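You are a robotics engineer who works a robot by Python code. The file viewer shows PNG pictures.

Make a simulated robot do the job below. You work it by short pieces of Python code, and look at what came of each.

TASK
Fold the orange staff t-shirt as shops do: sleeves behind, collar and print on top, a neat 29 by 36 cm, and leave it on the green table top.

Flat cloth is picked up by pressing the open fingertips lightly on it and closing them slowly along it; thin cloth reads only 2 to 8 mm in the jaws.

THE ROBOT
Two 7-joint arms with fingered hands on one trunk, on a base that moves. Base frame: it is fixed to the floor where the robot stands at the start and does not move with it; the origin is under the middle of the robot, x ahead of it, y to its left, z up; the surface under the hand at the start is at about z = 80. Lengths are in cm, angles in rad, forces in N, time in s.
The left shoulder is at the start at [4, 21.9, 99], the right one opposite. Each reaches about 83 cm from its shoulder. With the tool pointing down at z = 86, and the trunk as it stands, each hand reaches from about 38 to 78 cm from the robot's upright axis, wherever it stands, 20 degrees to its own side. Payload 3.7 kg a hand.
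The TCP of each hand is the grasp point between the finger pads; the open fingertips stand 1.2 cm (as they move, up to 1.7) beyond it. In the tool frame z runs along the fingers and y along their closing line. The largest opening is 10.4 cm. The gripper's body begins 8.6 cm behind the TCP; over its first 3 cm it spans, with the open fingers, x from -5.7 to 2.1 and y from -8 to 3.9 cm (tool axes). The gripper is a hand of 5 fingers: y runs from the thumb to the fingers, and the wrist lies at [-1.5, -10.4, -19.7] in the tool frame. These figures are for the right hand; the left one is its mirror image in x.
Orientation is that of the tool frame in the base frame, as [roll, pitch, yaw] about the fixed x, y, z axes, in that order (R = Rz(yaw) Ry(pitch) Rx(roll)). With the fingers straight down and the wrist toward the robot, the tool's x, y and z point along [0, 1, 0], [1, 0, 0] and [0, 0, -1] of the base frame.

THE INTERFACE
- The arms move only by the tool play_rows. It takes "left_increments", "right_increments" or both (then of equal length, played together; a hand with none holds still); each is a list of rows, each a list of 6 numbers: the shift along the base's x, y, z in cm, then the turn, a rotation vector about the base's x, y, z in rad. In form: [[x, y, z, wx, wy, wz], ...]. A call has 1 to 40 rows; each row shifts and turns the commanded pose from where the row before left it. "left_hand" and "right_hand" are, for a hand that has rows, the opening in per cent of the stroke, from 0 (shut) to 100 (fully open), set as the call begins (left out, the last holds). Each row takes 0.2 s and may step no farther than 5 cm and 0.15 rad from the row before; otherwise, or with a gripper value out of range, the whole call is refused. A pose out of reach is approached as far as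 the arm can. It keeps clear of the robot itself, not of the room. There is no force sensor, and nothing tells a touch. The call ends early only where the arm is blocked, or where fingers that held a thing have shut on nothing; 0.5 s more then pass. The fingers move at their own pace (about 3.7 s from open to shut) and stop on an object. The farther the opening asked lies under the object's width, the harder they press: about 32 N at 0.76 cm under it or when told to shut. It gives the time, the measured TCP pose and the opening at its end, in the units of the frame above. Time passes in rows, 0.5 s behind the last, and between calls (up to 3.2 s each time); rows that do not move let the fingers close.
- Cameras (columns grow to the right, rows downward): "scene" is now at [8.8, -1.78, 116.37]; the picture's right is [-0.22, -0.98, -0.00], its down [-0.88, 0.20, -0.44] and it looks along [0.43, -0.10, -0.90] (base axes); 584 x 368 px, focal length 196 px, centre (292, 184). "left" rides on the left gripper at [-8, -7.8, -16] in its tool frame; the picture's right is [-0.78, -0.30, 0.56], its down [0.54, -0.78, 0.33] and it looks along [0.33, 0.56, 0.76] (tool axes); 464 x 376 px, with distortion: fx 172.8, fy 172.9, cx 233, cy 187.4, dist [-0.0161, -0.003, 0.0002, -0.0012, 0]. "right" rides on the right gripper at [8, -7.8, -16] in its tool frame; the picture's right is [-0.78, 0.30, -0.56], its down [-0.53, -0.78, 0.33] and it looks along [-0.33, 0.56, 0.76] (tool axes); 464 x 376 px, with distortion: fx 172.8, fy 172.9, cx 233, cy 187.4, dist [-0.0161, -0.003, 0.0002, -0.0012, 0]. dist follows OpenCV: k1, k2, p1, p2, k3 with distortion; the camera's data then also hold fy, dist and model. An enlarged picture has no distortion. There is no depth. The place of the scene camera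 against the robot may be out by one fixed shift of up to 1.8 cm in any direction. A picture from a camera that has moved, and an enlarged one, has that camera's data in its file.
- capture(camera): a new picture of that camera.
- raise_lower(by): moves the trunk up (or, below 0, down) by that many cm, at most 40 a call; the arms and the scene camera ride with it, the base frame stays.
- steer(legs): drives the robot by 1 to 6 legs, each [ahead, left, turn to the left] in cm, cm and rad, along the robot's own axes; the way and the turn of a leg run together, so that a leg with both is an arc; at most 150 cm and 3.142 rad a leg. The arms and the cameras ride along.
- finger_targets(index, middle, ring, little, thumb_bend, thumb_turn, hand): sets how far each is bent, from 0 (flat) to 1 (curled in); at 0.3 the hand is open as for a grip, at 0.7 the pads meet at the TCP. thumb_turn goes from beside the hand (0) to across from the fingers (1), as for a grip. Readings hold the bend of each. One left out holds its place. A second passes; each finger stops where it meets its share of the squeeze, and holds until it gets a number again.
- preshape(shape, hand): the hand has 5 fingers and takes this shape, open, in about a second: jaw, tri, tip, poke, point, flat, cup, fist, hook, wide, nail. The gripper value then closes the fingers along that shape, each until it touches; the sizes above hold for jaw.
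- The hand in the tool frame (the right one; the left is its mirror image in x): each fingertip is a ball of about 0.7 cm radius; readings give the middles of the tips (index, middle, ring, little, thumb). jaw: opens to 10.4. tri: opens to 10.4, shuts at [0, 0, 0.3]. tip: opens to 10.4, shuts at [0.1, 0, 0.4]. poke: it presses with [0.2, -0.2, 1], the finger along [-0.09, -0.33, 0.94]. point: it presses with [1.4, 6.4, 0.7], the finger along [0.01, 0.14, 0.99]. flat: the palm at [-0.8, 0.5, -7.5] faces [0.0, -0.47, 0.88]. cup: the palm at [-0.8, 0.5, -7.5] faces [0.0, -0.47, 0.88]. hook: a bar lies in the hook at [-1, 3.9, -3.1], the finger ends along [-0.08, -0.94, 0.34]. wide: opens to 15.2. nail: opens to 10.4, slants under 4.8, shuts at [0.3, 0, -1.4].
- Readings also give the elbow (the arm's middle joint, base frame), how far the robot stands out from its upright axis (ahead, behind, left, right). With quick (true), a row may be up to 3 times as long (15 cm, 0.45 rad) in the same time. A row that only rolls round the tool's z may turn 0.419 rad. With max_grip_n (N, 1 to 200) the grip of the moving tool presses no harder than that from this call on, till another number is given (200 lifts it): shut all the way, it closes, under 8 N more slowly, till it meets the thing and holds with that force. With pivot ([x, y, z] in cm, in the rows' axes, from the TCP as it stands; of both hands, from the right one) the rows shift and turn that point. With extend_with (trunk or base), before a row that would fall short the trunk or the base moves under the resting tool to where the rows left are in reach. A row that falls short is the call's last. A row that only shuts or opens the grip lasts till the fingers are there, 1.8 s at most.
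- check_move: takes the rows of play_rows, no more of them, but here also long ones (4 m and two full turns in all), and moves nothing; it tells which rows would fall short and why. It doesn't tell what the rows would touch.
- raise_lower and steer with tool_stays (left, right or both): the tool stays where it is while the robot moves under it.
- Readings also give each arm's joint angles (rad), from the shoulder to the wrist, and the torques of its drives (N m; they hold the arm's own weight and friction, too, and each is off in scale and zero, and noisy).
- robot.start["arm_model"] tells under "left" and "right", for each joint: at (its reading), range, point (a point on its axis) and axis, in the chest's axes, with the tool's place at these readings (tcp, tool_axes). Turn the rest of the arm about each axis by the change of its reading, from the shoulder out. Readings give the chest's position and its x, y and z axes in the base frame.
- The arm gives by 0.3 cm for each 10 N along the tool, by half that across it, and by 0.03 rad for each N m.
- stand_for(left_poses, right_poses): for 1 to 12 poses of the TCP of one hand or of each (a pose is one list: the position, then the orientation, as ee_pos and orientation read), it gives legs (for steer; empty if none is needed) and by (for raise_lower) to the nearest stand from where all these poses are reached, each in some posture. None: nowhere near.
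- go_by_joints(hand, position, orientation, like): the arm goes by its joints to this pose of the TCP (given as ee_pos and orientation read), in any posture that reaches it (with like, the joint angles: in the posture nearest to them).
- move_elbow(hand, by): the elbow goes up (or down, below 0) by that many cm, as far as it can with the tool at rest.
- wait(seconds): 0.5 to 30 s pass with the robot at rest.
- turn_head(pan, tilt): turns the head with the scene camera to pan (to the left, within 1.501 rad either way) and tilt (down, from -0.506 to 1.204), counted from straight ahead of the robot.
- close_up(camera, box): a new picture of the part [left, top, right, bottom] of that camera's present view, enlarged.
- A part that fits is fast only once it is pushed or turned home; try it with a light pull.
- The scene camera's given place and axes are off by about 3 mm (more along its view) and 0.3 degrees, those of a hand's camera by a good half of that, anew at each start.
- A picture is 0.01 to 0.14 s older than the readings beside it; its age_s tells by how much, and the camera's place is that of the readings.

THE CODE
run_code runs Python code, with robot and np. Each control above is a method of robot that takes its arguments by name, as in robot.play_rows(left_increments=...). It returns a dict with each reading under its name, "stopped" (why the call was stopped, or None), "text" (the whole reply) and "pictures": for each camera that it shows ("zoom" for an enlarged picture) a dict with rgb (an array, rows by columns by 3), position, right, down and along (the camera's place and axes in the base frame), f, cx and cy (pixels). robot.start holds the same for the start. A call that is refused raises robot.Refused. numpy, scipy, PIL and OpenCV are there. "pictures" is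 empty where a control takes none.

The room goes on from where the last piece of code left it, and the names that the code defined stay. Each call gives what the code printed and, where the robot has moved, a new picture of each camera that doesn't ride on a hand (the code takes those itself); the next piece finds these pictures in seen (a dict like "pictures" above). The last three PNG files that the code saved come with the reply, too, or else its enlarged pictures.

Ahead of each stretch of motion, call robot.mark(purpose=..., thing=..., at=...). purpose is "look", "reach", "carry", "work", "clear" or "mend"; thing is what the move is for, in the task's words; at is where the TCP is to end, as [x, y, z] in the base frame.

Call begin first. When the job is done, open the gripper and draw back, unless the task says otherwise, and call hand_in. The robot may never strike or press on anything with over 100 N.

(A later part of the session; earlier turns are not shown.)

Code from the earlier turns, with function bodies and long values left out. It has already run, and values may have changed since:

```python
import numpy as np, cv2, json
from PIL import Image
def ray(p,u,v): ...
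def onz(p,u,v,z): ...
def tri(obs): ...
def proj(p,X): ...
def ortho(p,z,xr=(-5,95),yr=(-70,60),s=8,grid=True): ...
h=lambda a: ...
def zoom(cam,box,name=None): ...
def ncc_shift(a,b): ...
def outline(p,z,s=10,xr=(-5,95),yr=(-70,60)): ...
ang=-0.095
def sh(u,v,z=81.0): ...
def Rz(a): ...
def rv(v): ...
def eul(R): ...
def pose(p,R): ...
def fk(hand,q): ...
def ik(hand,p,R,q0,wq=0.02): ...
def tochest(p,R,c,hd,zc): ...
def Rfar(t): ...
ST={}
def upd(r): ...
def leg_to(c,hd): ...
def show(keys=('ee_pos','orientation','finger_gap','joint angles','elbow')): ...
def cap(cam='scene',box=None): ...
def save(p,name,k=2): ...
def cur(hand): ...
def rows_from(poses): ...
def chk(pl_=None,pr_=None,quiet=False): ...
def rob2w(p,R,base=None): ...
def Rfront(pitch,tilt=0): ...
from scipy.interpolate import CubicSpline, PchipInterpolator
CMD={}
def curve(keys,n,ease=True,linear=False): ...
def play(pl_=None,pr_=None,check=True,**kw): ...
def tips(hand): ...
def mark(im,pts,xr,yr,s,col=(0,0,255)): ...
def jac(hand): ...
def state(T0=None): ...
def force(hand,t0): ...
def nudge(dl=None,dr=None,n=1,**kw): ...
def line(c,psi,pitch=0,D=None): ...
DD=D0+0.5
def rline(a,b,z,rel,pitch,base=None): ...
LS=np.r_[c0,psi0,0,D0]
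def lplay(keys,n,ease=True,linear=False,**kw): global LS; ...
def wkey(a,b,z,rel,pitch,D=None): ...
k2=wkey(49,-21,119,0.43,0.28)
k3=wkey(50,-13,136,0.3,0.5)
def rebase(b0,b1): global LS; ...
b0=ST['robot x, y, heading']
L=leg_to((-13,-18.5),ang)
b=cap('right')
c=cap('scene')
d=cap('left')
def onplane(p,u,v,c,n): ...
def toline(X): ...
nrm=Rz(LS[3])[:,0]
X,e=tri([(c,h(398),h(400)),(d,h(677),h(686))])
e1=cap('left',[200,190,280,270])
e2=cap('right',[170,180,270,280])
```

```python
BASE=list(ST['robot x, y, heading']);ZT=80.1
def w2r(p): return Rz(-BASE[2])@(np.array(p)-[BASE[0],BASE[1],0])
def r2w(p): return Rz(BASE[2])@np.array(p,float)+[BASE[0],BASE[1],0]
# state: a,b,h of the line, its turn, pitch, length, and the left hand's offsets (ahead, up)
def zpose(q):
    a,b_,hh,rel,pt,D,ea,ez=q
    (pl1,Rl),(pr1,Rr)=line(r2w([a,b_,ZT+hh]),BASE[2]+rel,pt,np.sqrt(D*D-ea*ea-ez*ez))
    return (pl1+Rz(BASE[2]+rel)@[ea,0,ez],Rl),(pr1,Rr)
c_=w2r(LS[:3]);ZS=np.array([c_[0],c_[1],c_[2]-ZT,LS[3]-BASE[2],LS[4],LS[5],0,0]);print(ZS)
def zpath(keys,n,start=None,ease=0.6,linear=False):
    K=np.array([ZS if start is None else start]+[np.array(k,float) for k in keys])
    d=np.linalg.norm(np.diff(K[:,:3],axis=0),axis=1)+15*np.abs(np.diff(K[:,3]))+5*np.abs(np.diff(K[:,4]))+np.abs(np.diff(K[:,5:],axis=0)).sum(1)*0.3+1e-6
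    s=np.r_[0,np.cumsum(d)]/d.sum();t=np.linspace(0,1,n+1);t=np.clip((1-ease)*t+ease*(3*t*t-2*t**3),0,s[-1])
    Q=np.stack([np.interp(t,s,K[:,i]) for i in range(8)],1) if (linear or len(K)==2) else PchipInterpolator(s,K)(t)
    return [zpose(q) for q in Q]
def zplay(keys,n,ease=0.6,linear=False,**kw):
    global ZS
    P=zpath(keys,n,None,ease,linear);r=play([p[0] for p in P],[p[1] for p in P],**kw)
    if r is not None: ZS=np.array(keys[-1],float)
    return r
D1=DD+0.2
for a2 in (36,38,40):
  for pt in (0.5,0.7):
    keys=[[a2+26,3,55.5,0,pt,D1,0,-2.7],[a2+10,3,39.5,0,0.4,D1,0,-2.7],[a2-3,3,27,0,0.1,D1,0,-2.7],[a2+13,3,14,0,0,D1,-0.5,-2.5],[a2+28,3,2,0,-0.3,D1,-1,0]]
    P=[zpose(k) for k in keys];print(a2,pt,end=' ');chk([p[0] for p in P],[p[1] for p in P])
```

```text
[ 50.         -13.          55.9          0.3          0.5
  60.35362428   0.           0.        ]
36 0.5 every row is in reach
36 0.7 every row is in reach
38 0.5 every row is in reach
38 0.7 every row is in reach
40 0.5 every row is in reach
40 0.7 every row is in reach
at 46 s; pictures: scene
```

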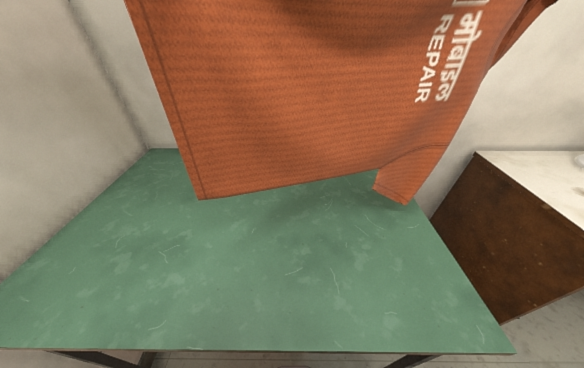

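```python
k=[68,3,55.7,0,0.6,D1,0,-2.7]
robot.mark(purpose='carry',thing='orange t-shirt: over the spot where its right sleeve lands',at=zpose(k)[1][0].tolist())
r=zplay([k],18,ease=0.9);show()
print(ST['right_fingertips'],ST['left_fingertips'])
b=cap('right');save(b,'b.png',2)
c=cap('scene');save(c,'c.png',2)
d=cap('left');save(d,'d.png',2)
```

```text
left ee_pos=[57.83, 8.2, 133.21] orientation=[2.527, 0.004, 1.488] finger_gap=0.0 joint angles=[2.271, 0.469, -1.504, 0.543, 1.463, -1.044, 0.093] elbow=[15.99, 13.49, 123.91]
right ee_pos=[52.24, -52.13, 135.79] orientation=[2.477, 0.291, 1.27] finger_gap=0.44 joint angles=[2.187, 0.257, -1.119, 0.579, 0.709, -1.237, 0.175] elbow=[13.1, -49.2, 123.8]
t 50.9 base [-13.02, -18.53, -0.092] chest [-12.96, -18.55, 104.98] out [71.0, 40.0, 40.0, 35.0]
[[0.47, 1.63, 0.42], [-0.97, -1.16, -0.17], [-2.74, -0.06, 0.06], [-4.28, 0.21, -1.27], [0.33, 0.6, -0.5]] [[-0.75, 0.17, 0.44], [1.15, -0.5, 0.23], [2.76, 0.0, 0.09], [4.32, 0.16, -1.18], [-0.49, -1.27, 0.22]]
at 52 s; pictures: scene, b.png, c.png, d.png
```

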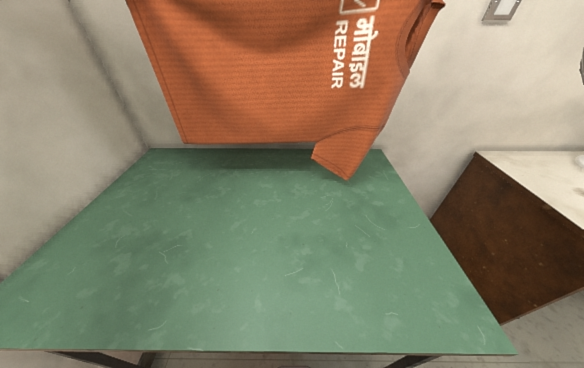

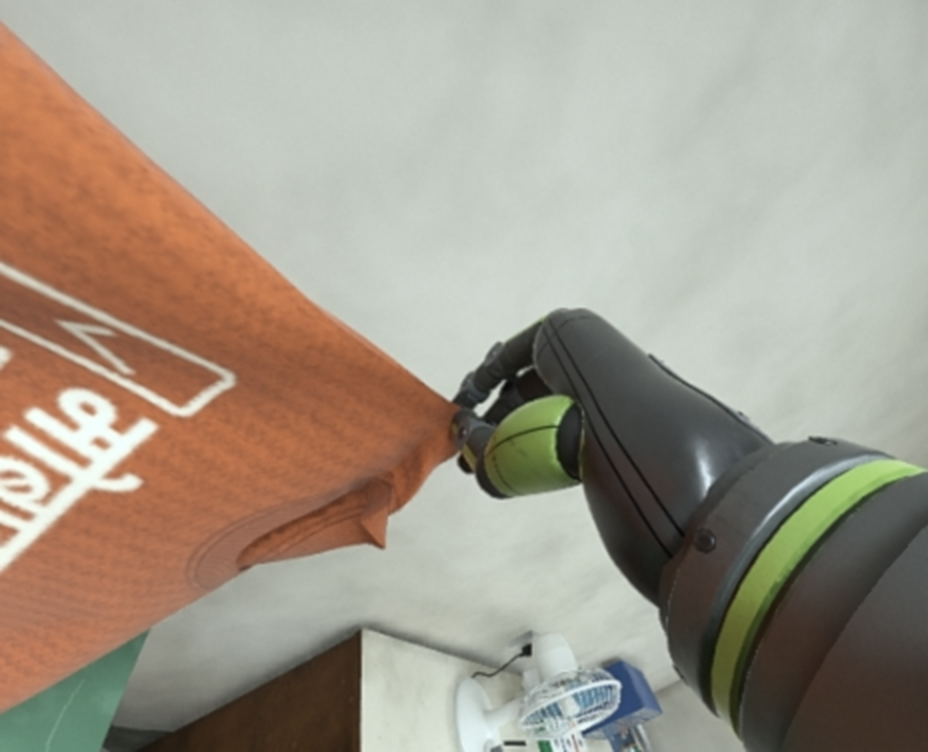

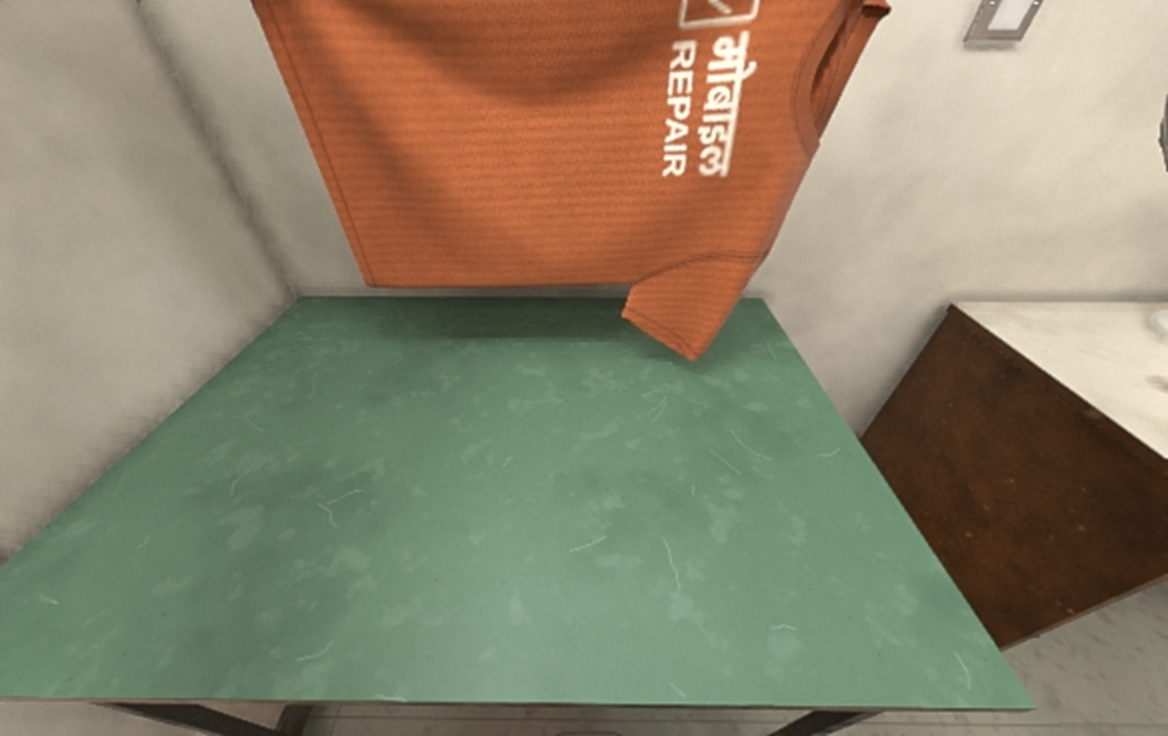

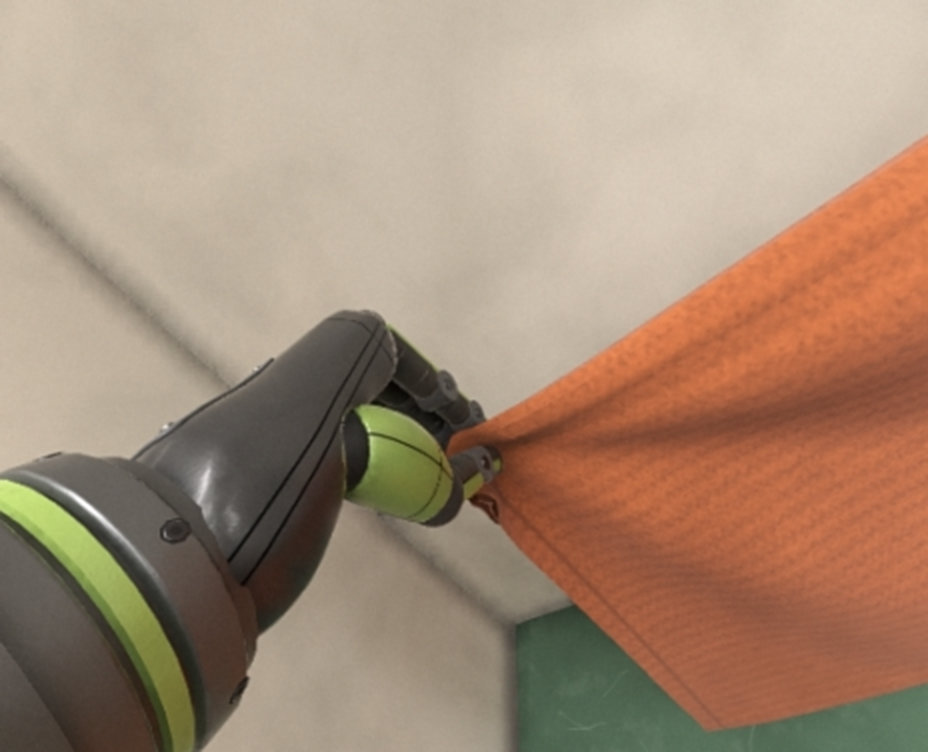

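```python
D2=D1+0.3
keys=[[62,3,51.2,0,0.55,D1,0,-2.7],[50.5,3,39.5,0,0.4,D2,0,-2.7],[45,3,36.5,0,0.33,D2,0,-2.7],[35.5,3,27,0,0.1,D2,0,-2.7]]
robot.mark(purpose='work',thing='orange t-shirt: lay its right sleeve and side down, to go behind',at=zpose(keys[-1])[1][0].tolist())
r=zplay(keys,22,ease=0.4);show()
print(ST['right_fingertips'],ST['left_fingertips'])
b=cap('right');save(b,'b.png',2)
c=cap('scene');save(c,'c.png',2)
d=cap('left');save(d,'d.png',2)
```

```text
left ee_pos=[25.53, 11.39, 104.51] orientation=[3.029, -0.002, 1.487] finger_gap=0.0 joint angles=[2.368, 1.511, -1.621, 2.279, 1.56, -1.564, 0.77] elbow=[-1.8, 34.09, 107.79]
right ee_pos=[19.84, -49.16, 107.21] orientation=[2.997, 0.349, 1.439] finger_gap=0.44 joint angles=[2.264, 1.107, -1.438, 2.358, 1.459, -1.885, 1.007] elbow=[-1.6, -69.21, 115.5]
t 57.3 base [-13.02, -18.53, -0.092] chest [-13.21, -18.51, 105.03] out [40.0, 40.0, 60.0, 56.0]
[[0.47, 1.63, 0.42], [-0.97, -1.16, -0.17], [-2.74, -0.06, 0.06], [-4.28, 0.21, -1.27], [0.33, 0.6, -0.5]] [[-0.75, 0.17, 0.44], [1.15, -0.5, 0.23], [2.76, 0.0, 0.09], [4.32, 0.16, -1.18], [-0.49, -1.27, 0.22]]
at 58 s; pictures: scene, b.png, c.png, d.png
```

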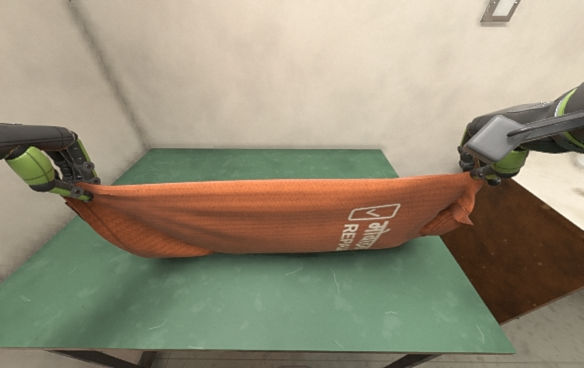

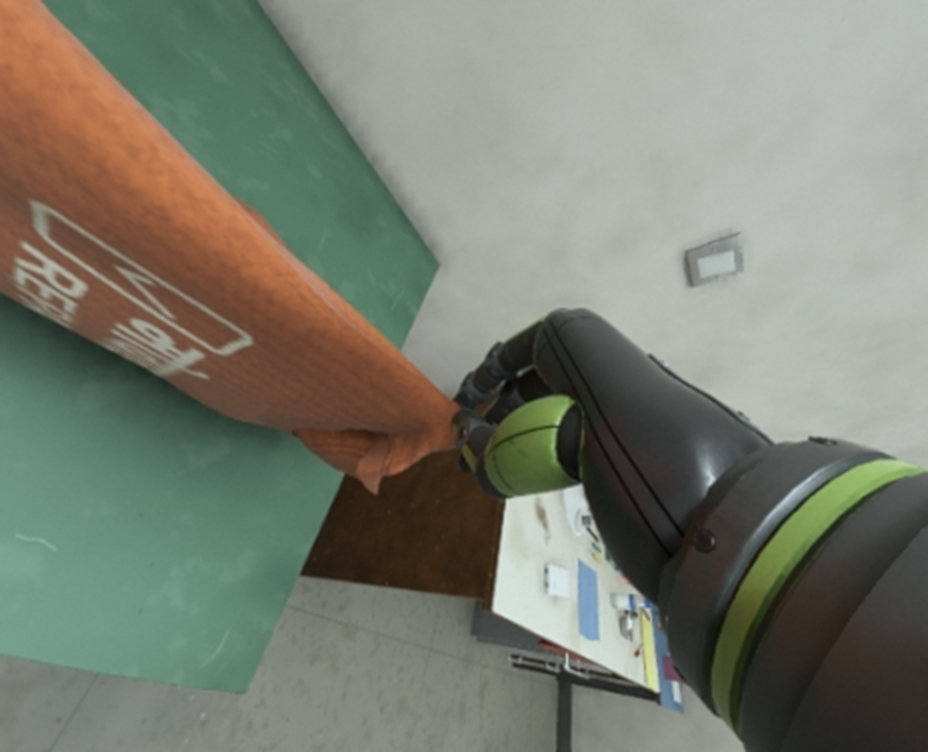

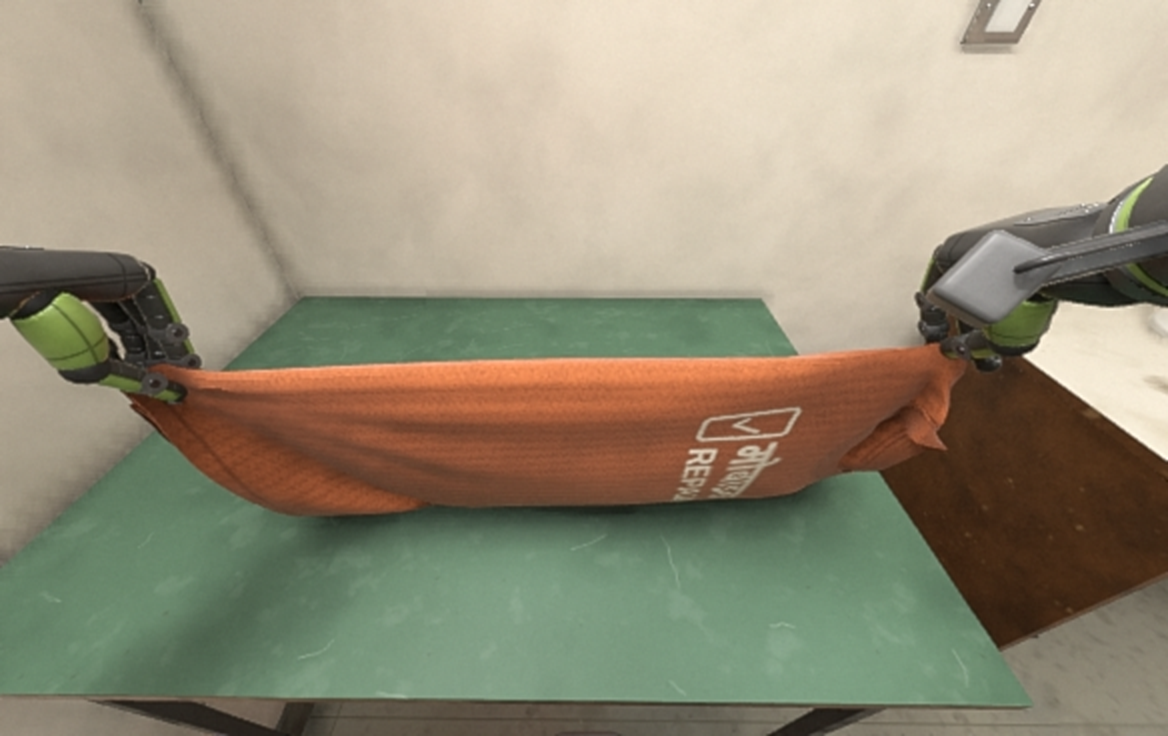

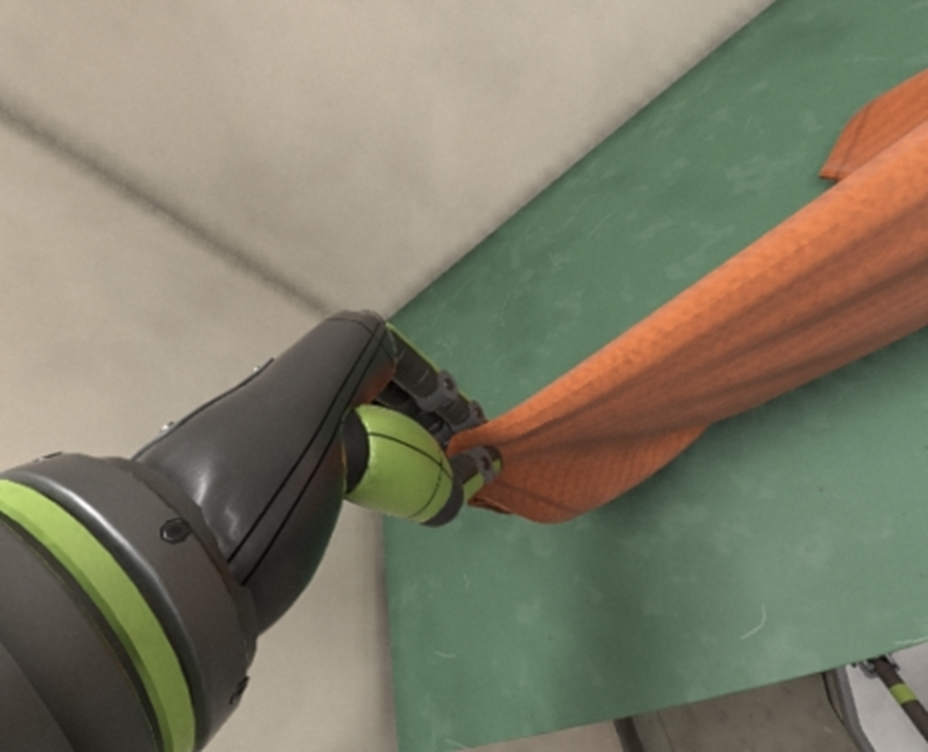

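```python
for nm,(u,v) in dict(cuff=(821,177),c2=(865,108),c3=(927,70)).items(): print('L',nm,np.round(w2r(onz(d,h(u),h(v),80.3)),1))
print('R',np.round(w2r(onz(b,h(252),h(208),80.3)),1),np.round(w2r(onz(b,h(280),h(238),80.3)),1))
for nm,(u,v) in dict(a=(300,516),b=(400,512),c=(520,505),d=(680,502),e=(790,492)).items(): print('S',nm,np.round(w2r(onz(c,h(u),h(v),81.5)),1))
e1=cap('left',[384,10,464,110]);save(e1,'a.png',2)
e2=cap('right',[80,70,180,170]);save(e2,'b.png',2)
```

```text
L cuff [56.8 -4.  80.3]
L c2 [ 61.5 -12.7  80.3]
L c3 [ 61.  -19.   80.3]
R [ 62.6 -11.6  80.3] [ 62.4 -15.8  80.3]
S a [36.7 36.  81.5]
S b [37.3 24.  81.5]
S c [38.3  9.4 81.5]
S d [ 38.8 -10.6  81.5]
S e [ 40.3 -25.   81.5]
at 58 s; pictures: a.png, b.png
```

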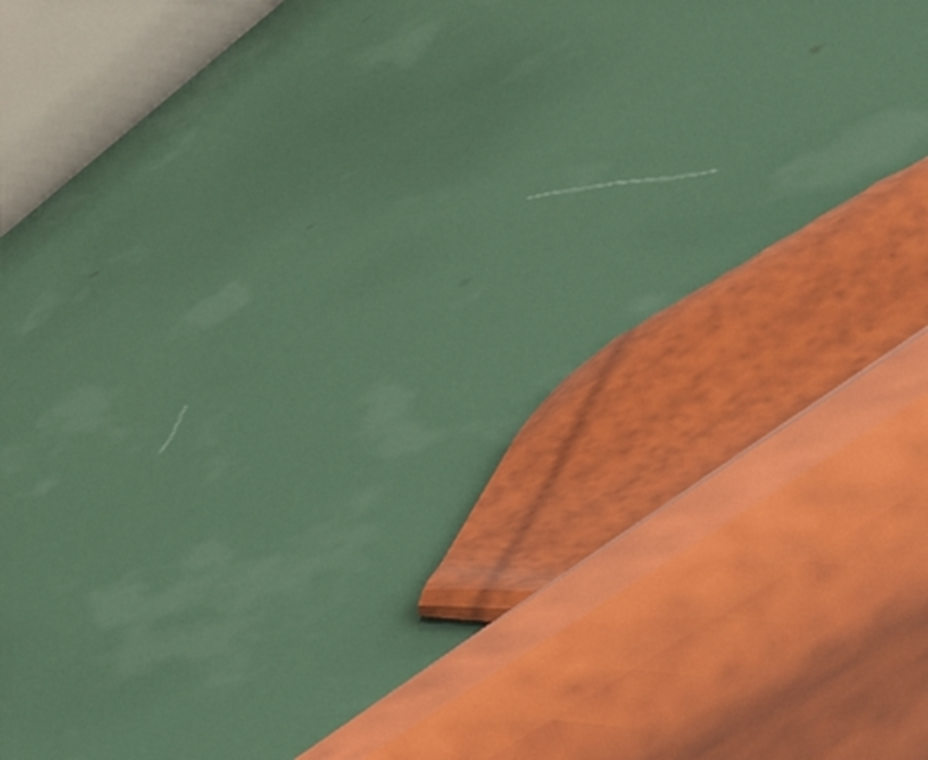

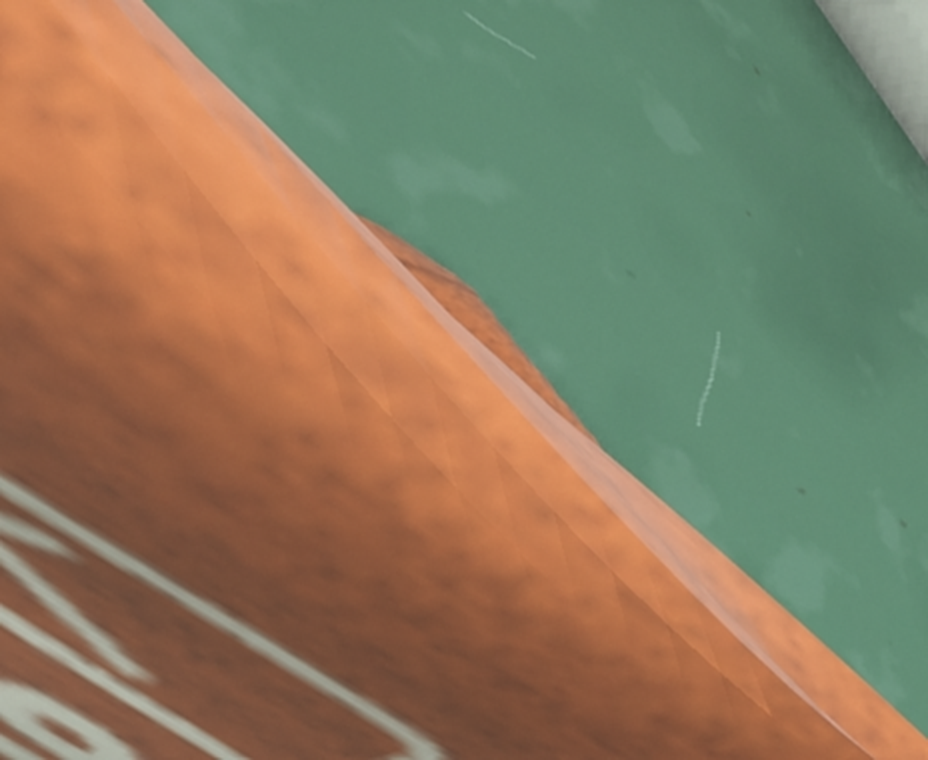

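```python
keys=[[39,3,24,0,0.08,D2,0,-2.7],[45.5,3,21.3,0,0.04,D2,0,-2.7],[54.5,3,13,0,0,D2,-0.5,-2.5]]
robot.mark(purpose='work',thing='orange t-shirt: fold the front over its right side',at=zpose(keys[-1])[1][0].tolist())
r=zplay(keys,14,ease=0.4);show()
print(ST['right_fingertips'],ST['left_fingertips'])
b=cap('right');save(b,'b.png',2)
c=cap('scene');save(c,'c.png',2)
d=cap('left');save(d,'d.png',2)
```

```text
left ee_pos=[43.99, 9.72, 90.65] orientation=[3.127, -0.003, 1.487] finger_gap=0.0 joint angles=[1.946, 1.127, -1.88, 1.765, 1.307, -1.049, 0.731] elbow=[9.6, 29.39, 110.0]
right ee_pos=[38.81, -50.95, 93.18] orientation=[3.104, 0.354, 1.476] finger_gap=0.44 joint angles=[1.861, 0.881, -1.719, 1.848, 1.023, -1.447, 0.874] elbow=[7.6, -65.7, 110.89]
t 61.7 base [-13.02, -18.53, -0.092] chest [-13.06, -18.53, 104.88] out [59.0, 40.0, 57.0, 52.0]
[[0.47, 1.63, 0.42], [-0.97, -1.16, -0.17], [-2.74, -0.06, 0.06], [-4.28, 0.21, -1.27], [0.33, 0.6, -0.5]] [[-0.75, 0.17, 0.44], [1.08, -0.5, 0.13], [2.76, 0.0, 0.09], [4.32, 0.16, -1.18], [-0.37, -1.26, 0.2]]
at 62 s; pictures: scene, b.png, c.png, d.png
```

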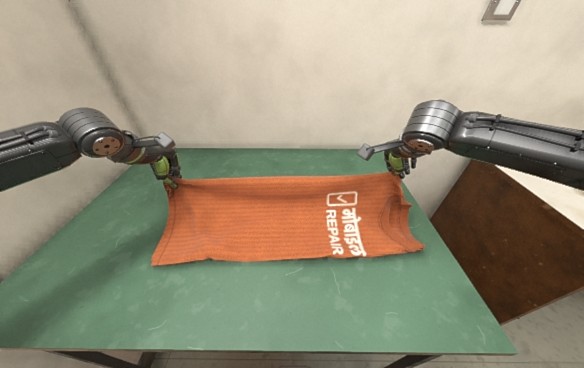

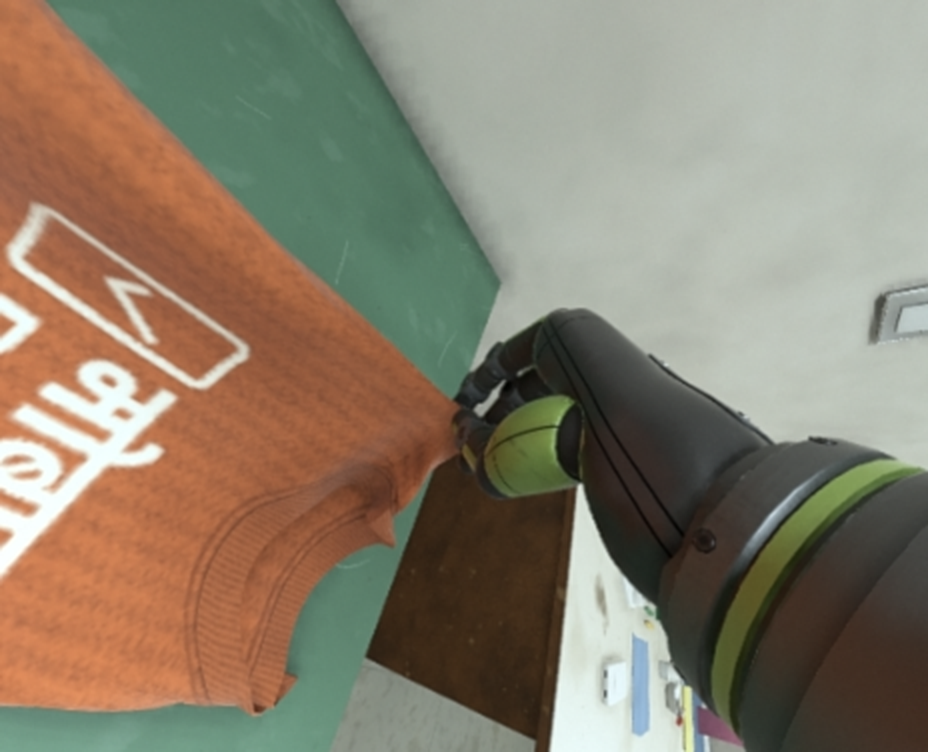

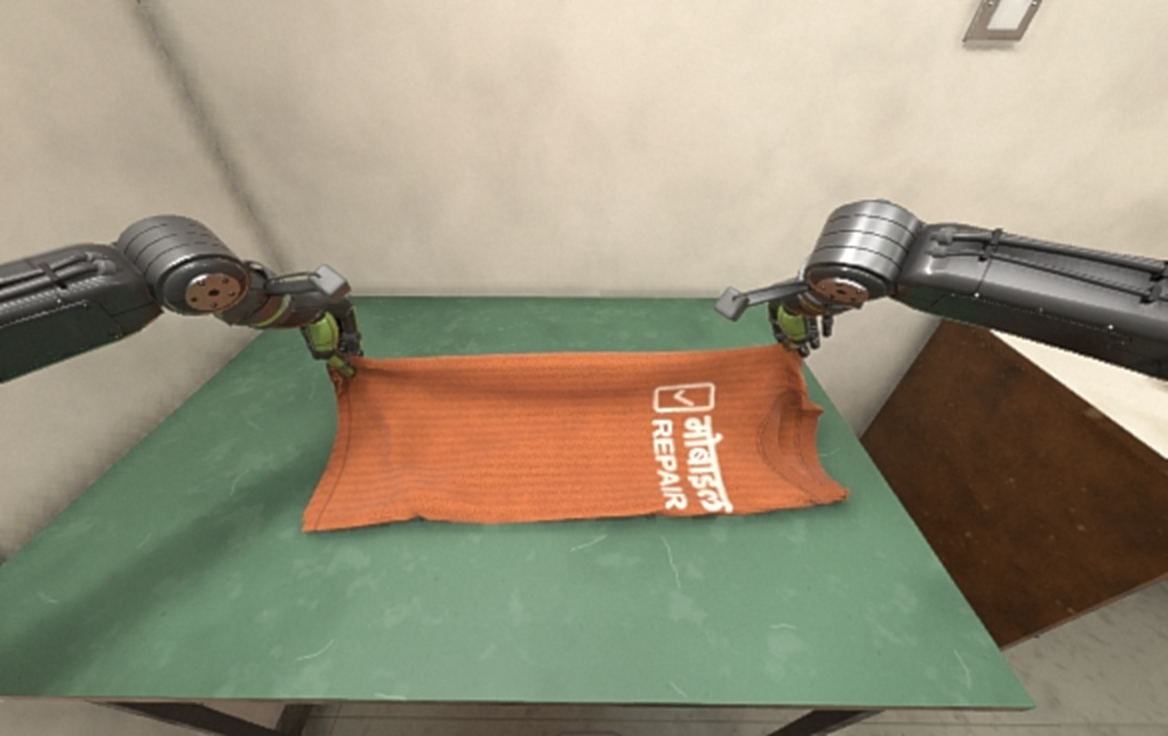

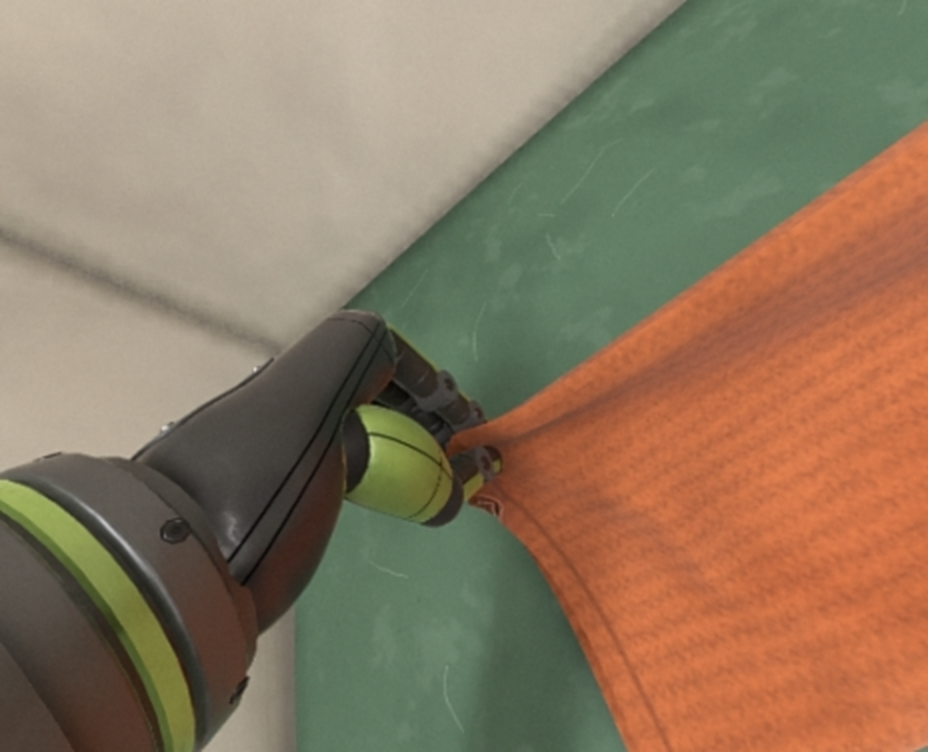

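```python
def rortho(p,z,ar=(25,85),br=(-45,50),s=12,grid=True):
    q=dict(p);M=Rz(-BASE[2])
    q['position']=w2r(p['position'])
    for k in('right','down','along'): q[k]=M@p[k]
    return ortho(q,z,ar,br,s,grid)
Image.fromarray(rortho(c,81.0)).save('a.png')
e=cap('scene',[140,160,440,349]);save(e,'b.png',2)
for nm,(u,v) in dict(a=(303,531),b=(400,521),c=(500,525),d=(600,518),e=(700,515),f=(800,508),g=(845,500)).items(): print('S',nm,np.round(w2r(onz(c,h(u),h(v),80.6)),1))
for nm,(u,v) in dict(a=(5,706),b=(120,712),c=(255,715)).items(): print('R',nm,np.round(w2r(onz(b,h(u),h(v),80.8)),1))
print('thumb tip L seen',proj(c,tips('left')[4])[:2],'R',proj(c,tips('right')[4])[:2])
```

```text
S a [35.3 35.1 80.6]
S b [36.7 24.  80.6]
S c [36.2 11.6 80.6]
S d [37.2 -0.5 80.6]
S e [ 37.6 -13.   80.6]
S f [ 38.6 -25.8  80.6]
S g [ 39.8 -32.   80.6]
R a [ 38.5 -20.3  80.8]
R b [ 38.8 -24.6  80.8]
R c [ 39.2 -31.6  80.8]
thumb tip L seen (np.float64(177.78915503069206), np.float64(186.392877796781)) R (np.float64(396.01403343936227), np.float64(173.08623335633553))
at 62 s; pictures: a.png, b.png
```

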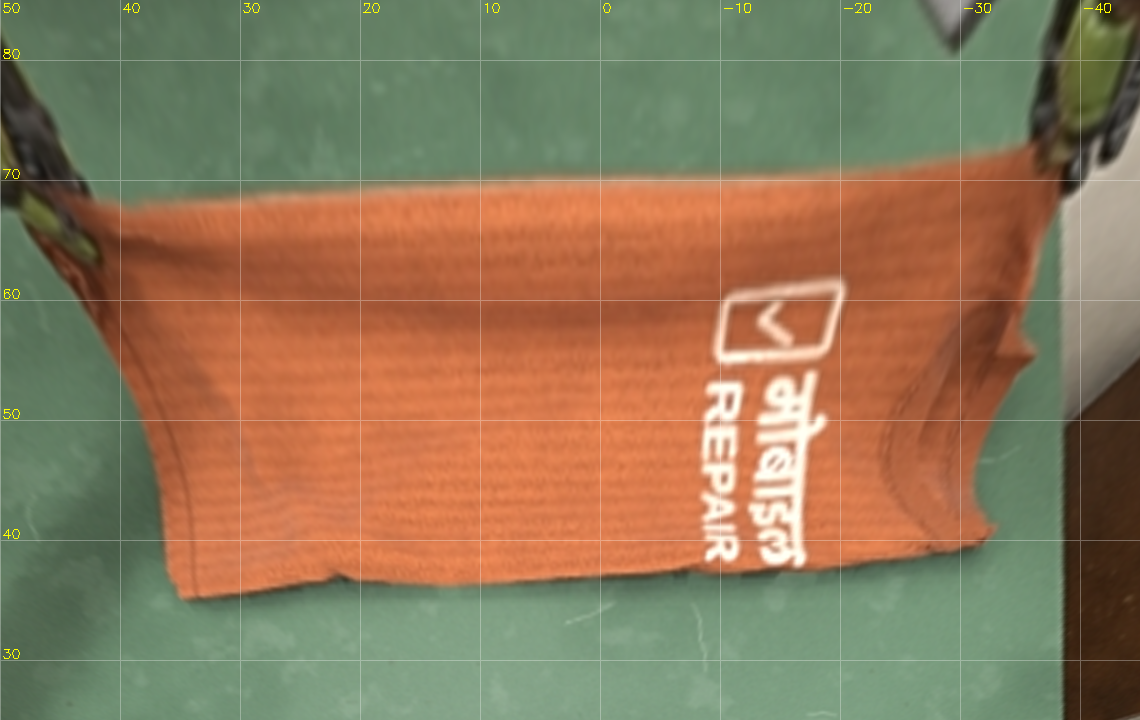

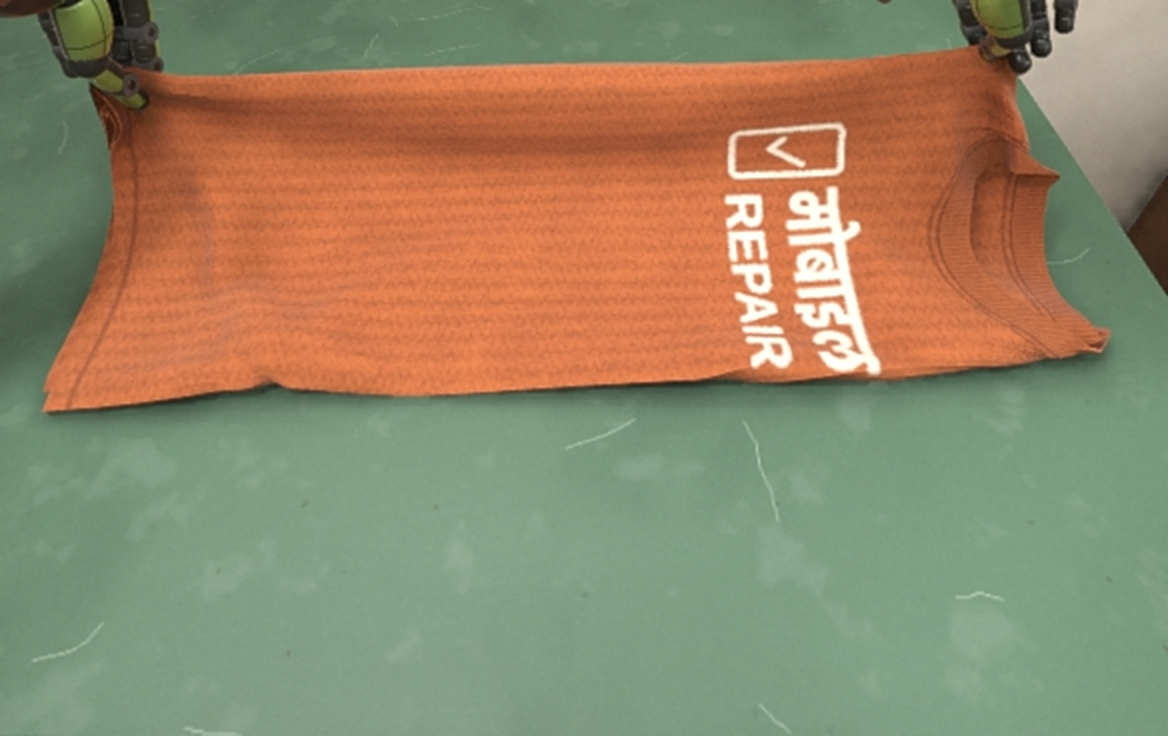

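```python
keys=[[57,3,11,0,0,D2,-1.2,-2.4],[65,3,8,0,0,D2,-3.2,-1.8]]
fin=[72.5,3,1.9,0,-0.1,D2,-5.3,0]
P=[zpose(k) for k in keys+[fin]];chk([p[0] for p in P],[p[1] for p in P])
robot.mark(purpose='work',thing='orange t-shirt: lay its left side under the front',at=zpose(keys[-1])[1][0].tolist())
r=zplay(keys,9,ease=0.4);show()
b=cap('right');save(b,'b.png',2)
c=cap('scene');Image.fromarray(rortho(c,81.0)).save('a.png')
e=cap('scene',[140,130,440,319]);save(e,'c.png',2)
d=cap('left')
```

```text
every row is in reach
left ee_pos=[51.73, 9.0, 86.37] orientation=[3.127, -0.003, 1.487] finger_gap=0.0 joint angles=[1.794, 0.918, -1.885, 1.419, 1.351, -0.89, 0.627] elbow=[15.08, 25.09, 109.09]
right ee_pos=[49.26, -51.82, 88.19] orientation=[3.106, 0.354, 1.477] finger_gap=0.44 joint angles=[1.712, 0.656, -1.738, 1.37, 0.981, -1.218, 0.737] elbow=[13.29, -60.69, 108.51]
t 64.2 base [-13.02, -18.53, -0.092] chest [-12.94, -18.52, 105.05] out [69.0, 40.0, 53.0, 47.0]
at 65 s; pictures: scene, b.png, a.png, c.png
```

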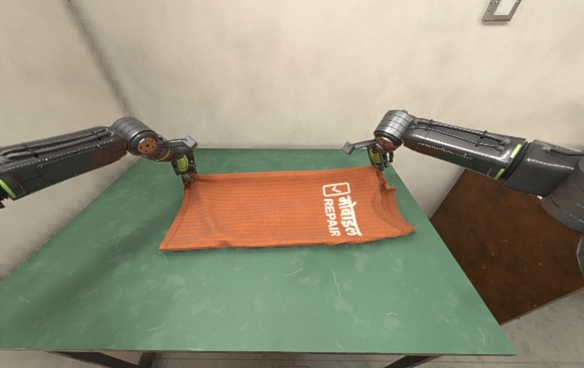

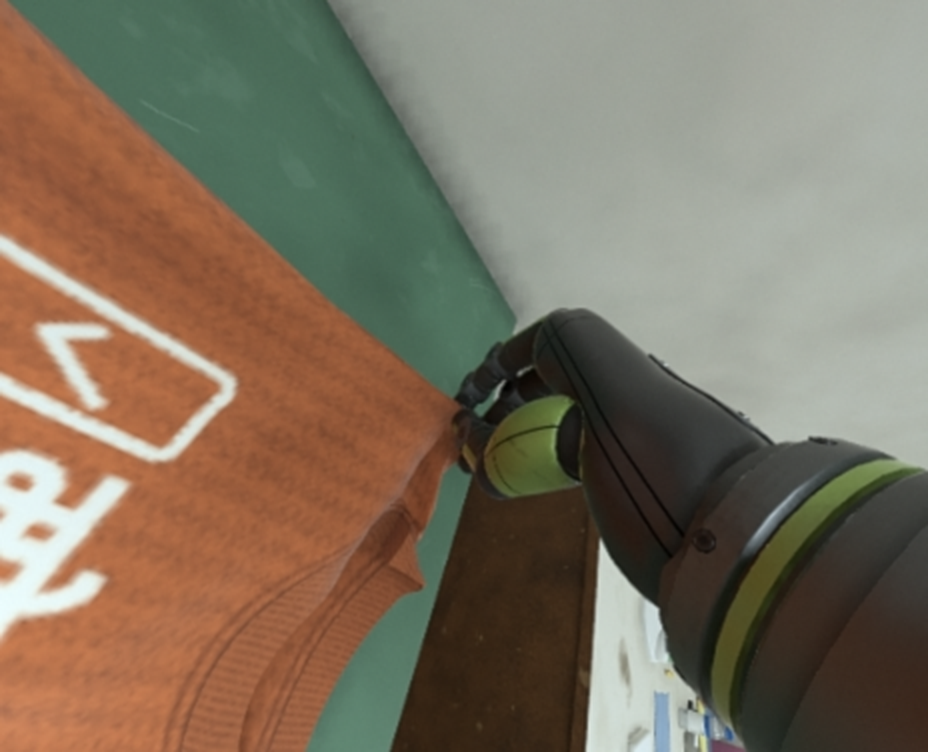

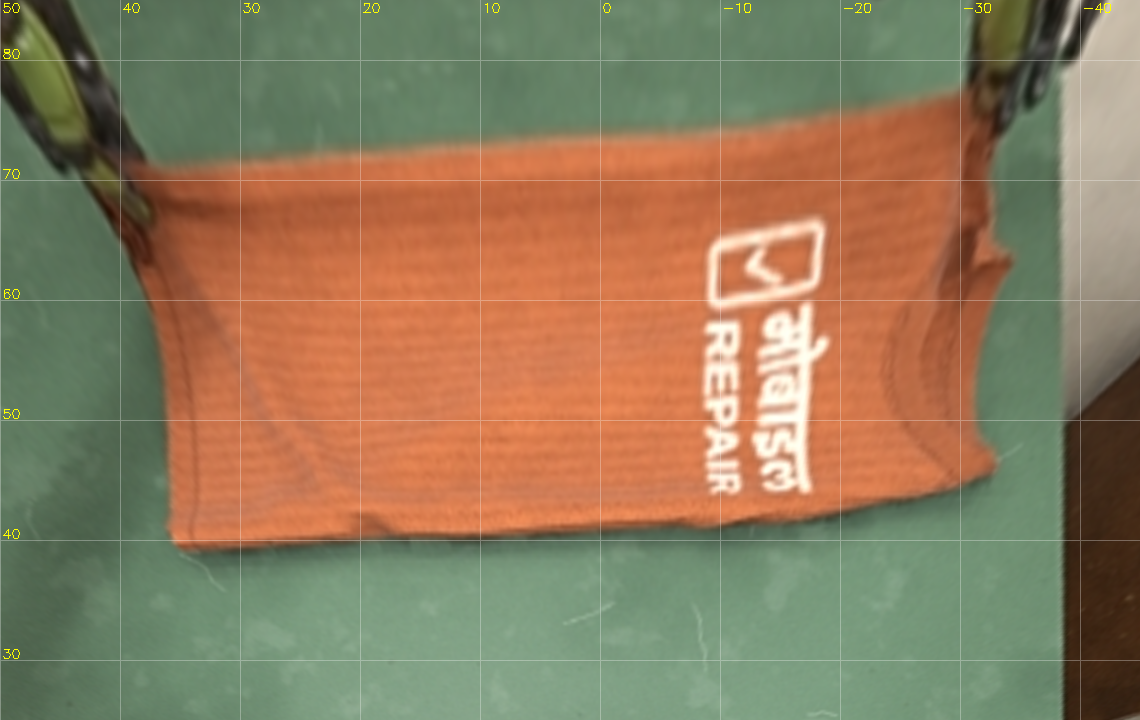

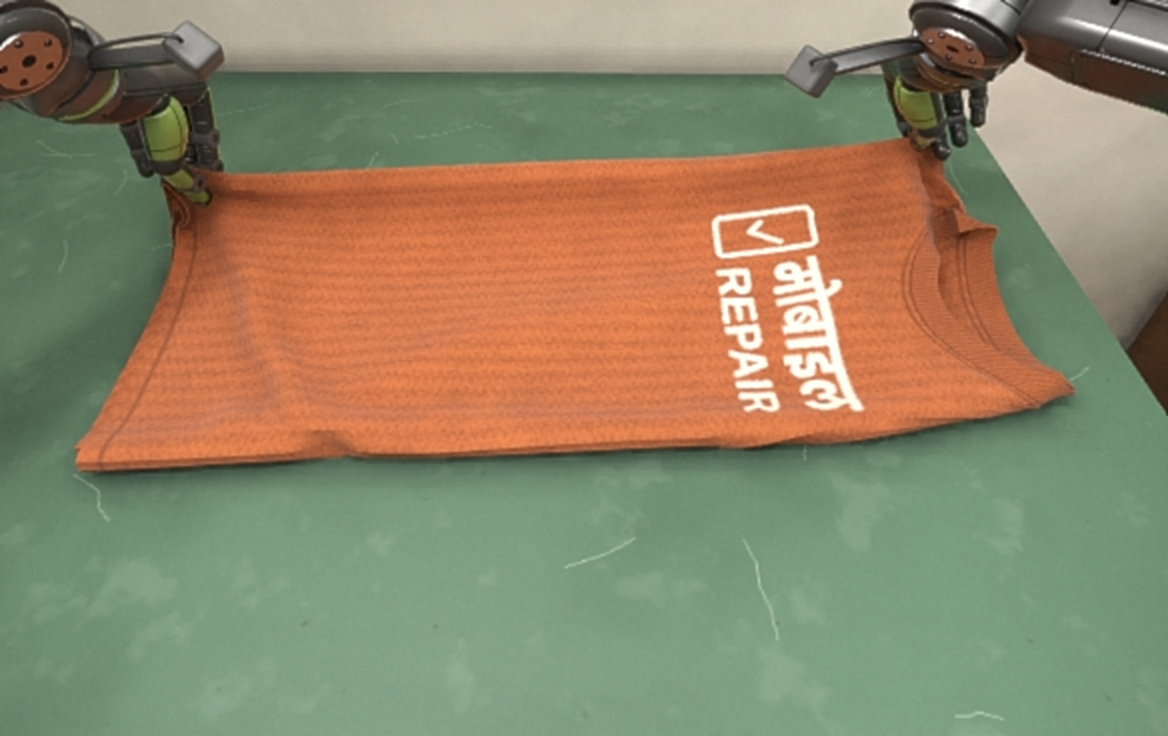

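```python
keys=[[69,3,4.6,0,-0.05,D2,-3.5,-0.9],[72.3,3,2.0,0,-0.12,D2,-3.9,0]]
robot.mark(purpose='work',thing='orange t-shirt: lay the left fold down',at=zpose(keys[-1])[1][0].tolist())
r=zplay(keys,8,ease=0.5);show()
b=cap('right');save(b,'b.png',2)
c=cap('scene');Image.fromarray(rortho(c,81.0)).save('a.png')
e=cap('scene',[140,130,440,319]);save(e,'c.png',2)
d=cap('left')
```

```text
left ee_pos=[58.35, 8.41, 82.19] orientation=[-3.037, -0.002, 1.485] finger_gap=0.0 joint angles=[1.632, 0.599, -1.813, 0.806, 1.623, -0.925, 0.243] elbow=[21.3, 16.69, 106.19]
right ee_pos=[56.57, -52.52, 82.2] orientation=[-3.052, 0.351, 1.518] finger_gap=0.44 joint angles=[1.553, 0.298, -1.672, 0.609, 1.14, -1.058, 0.326] elbow=[18.91, -50.91, 104.3]
t 67.2 base [-13.02, -18.53, -0.092] chest [-12.88, -18.52, 104.92] out [78.0, 40.0, 45.0, 35.0]
at 67 s; pictures: scene, b.png, a.png, c.png
```

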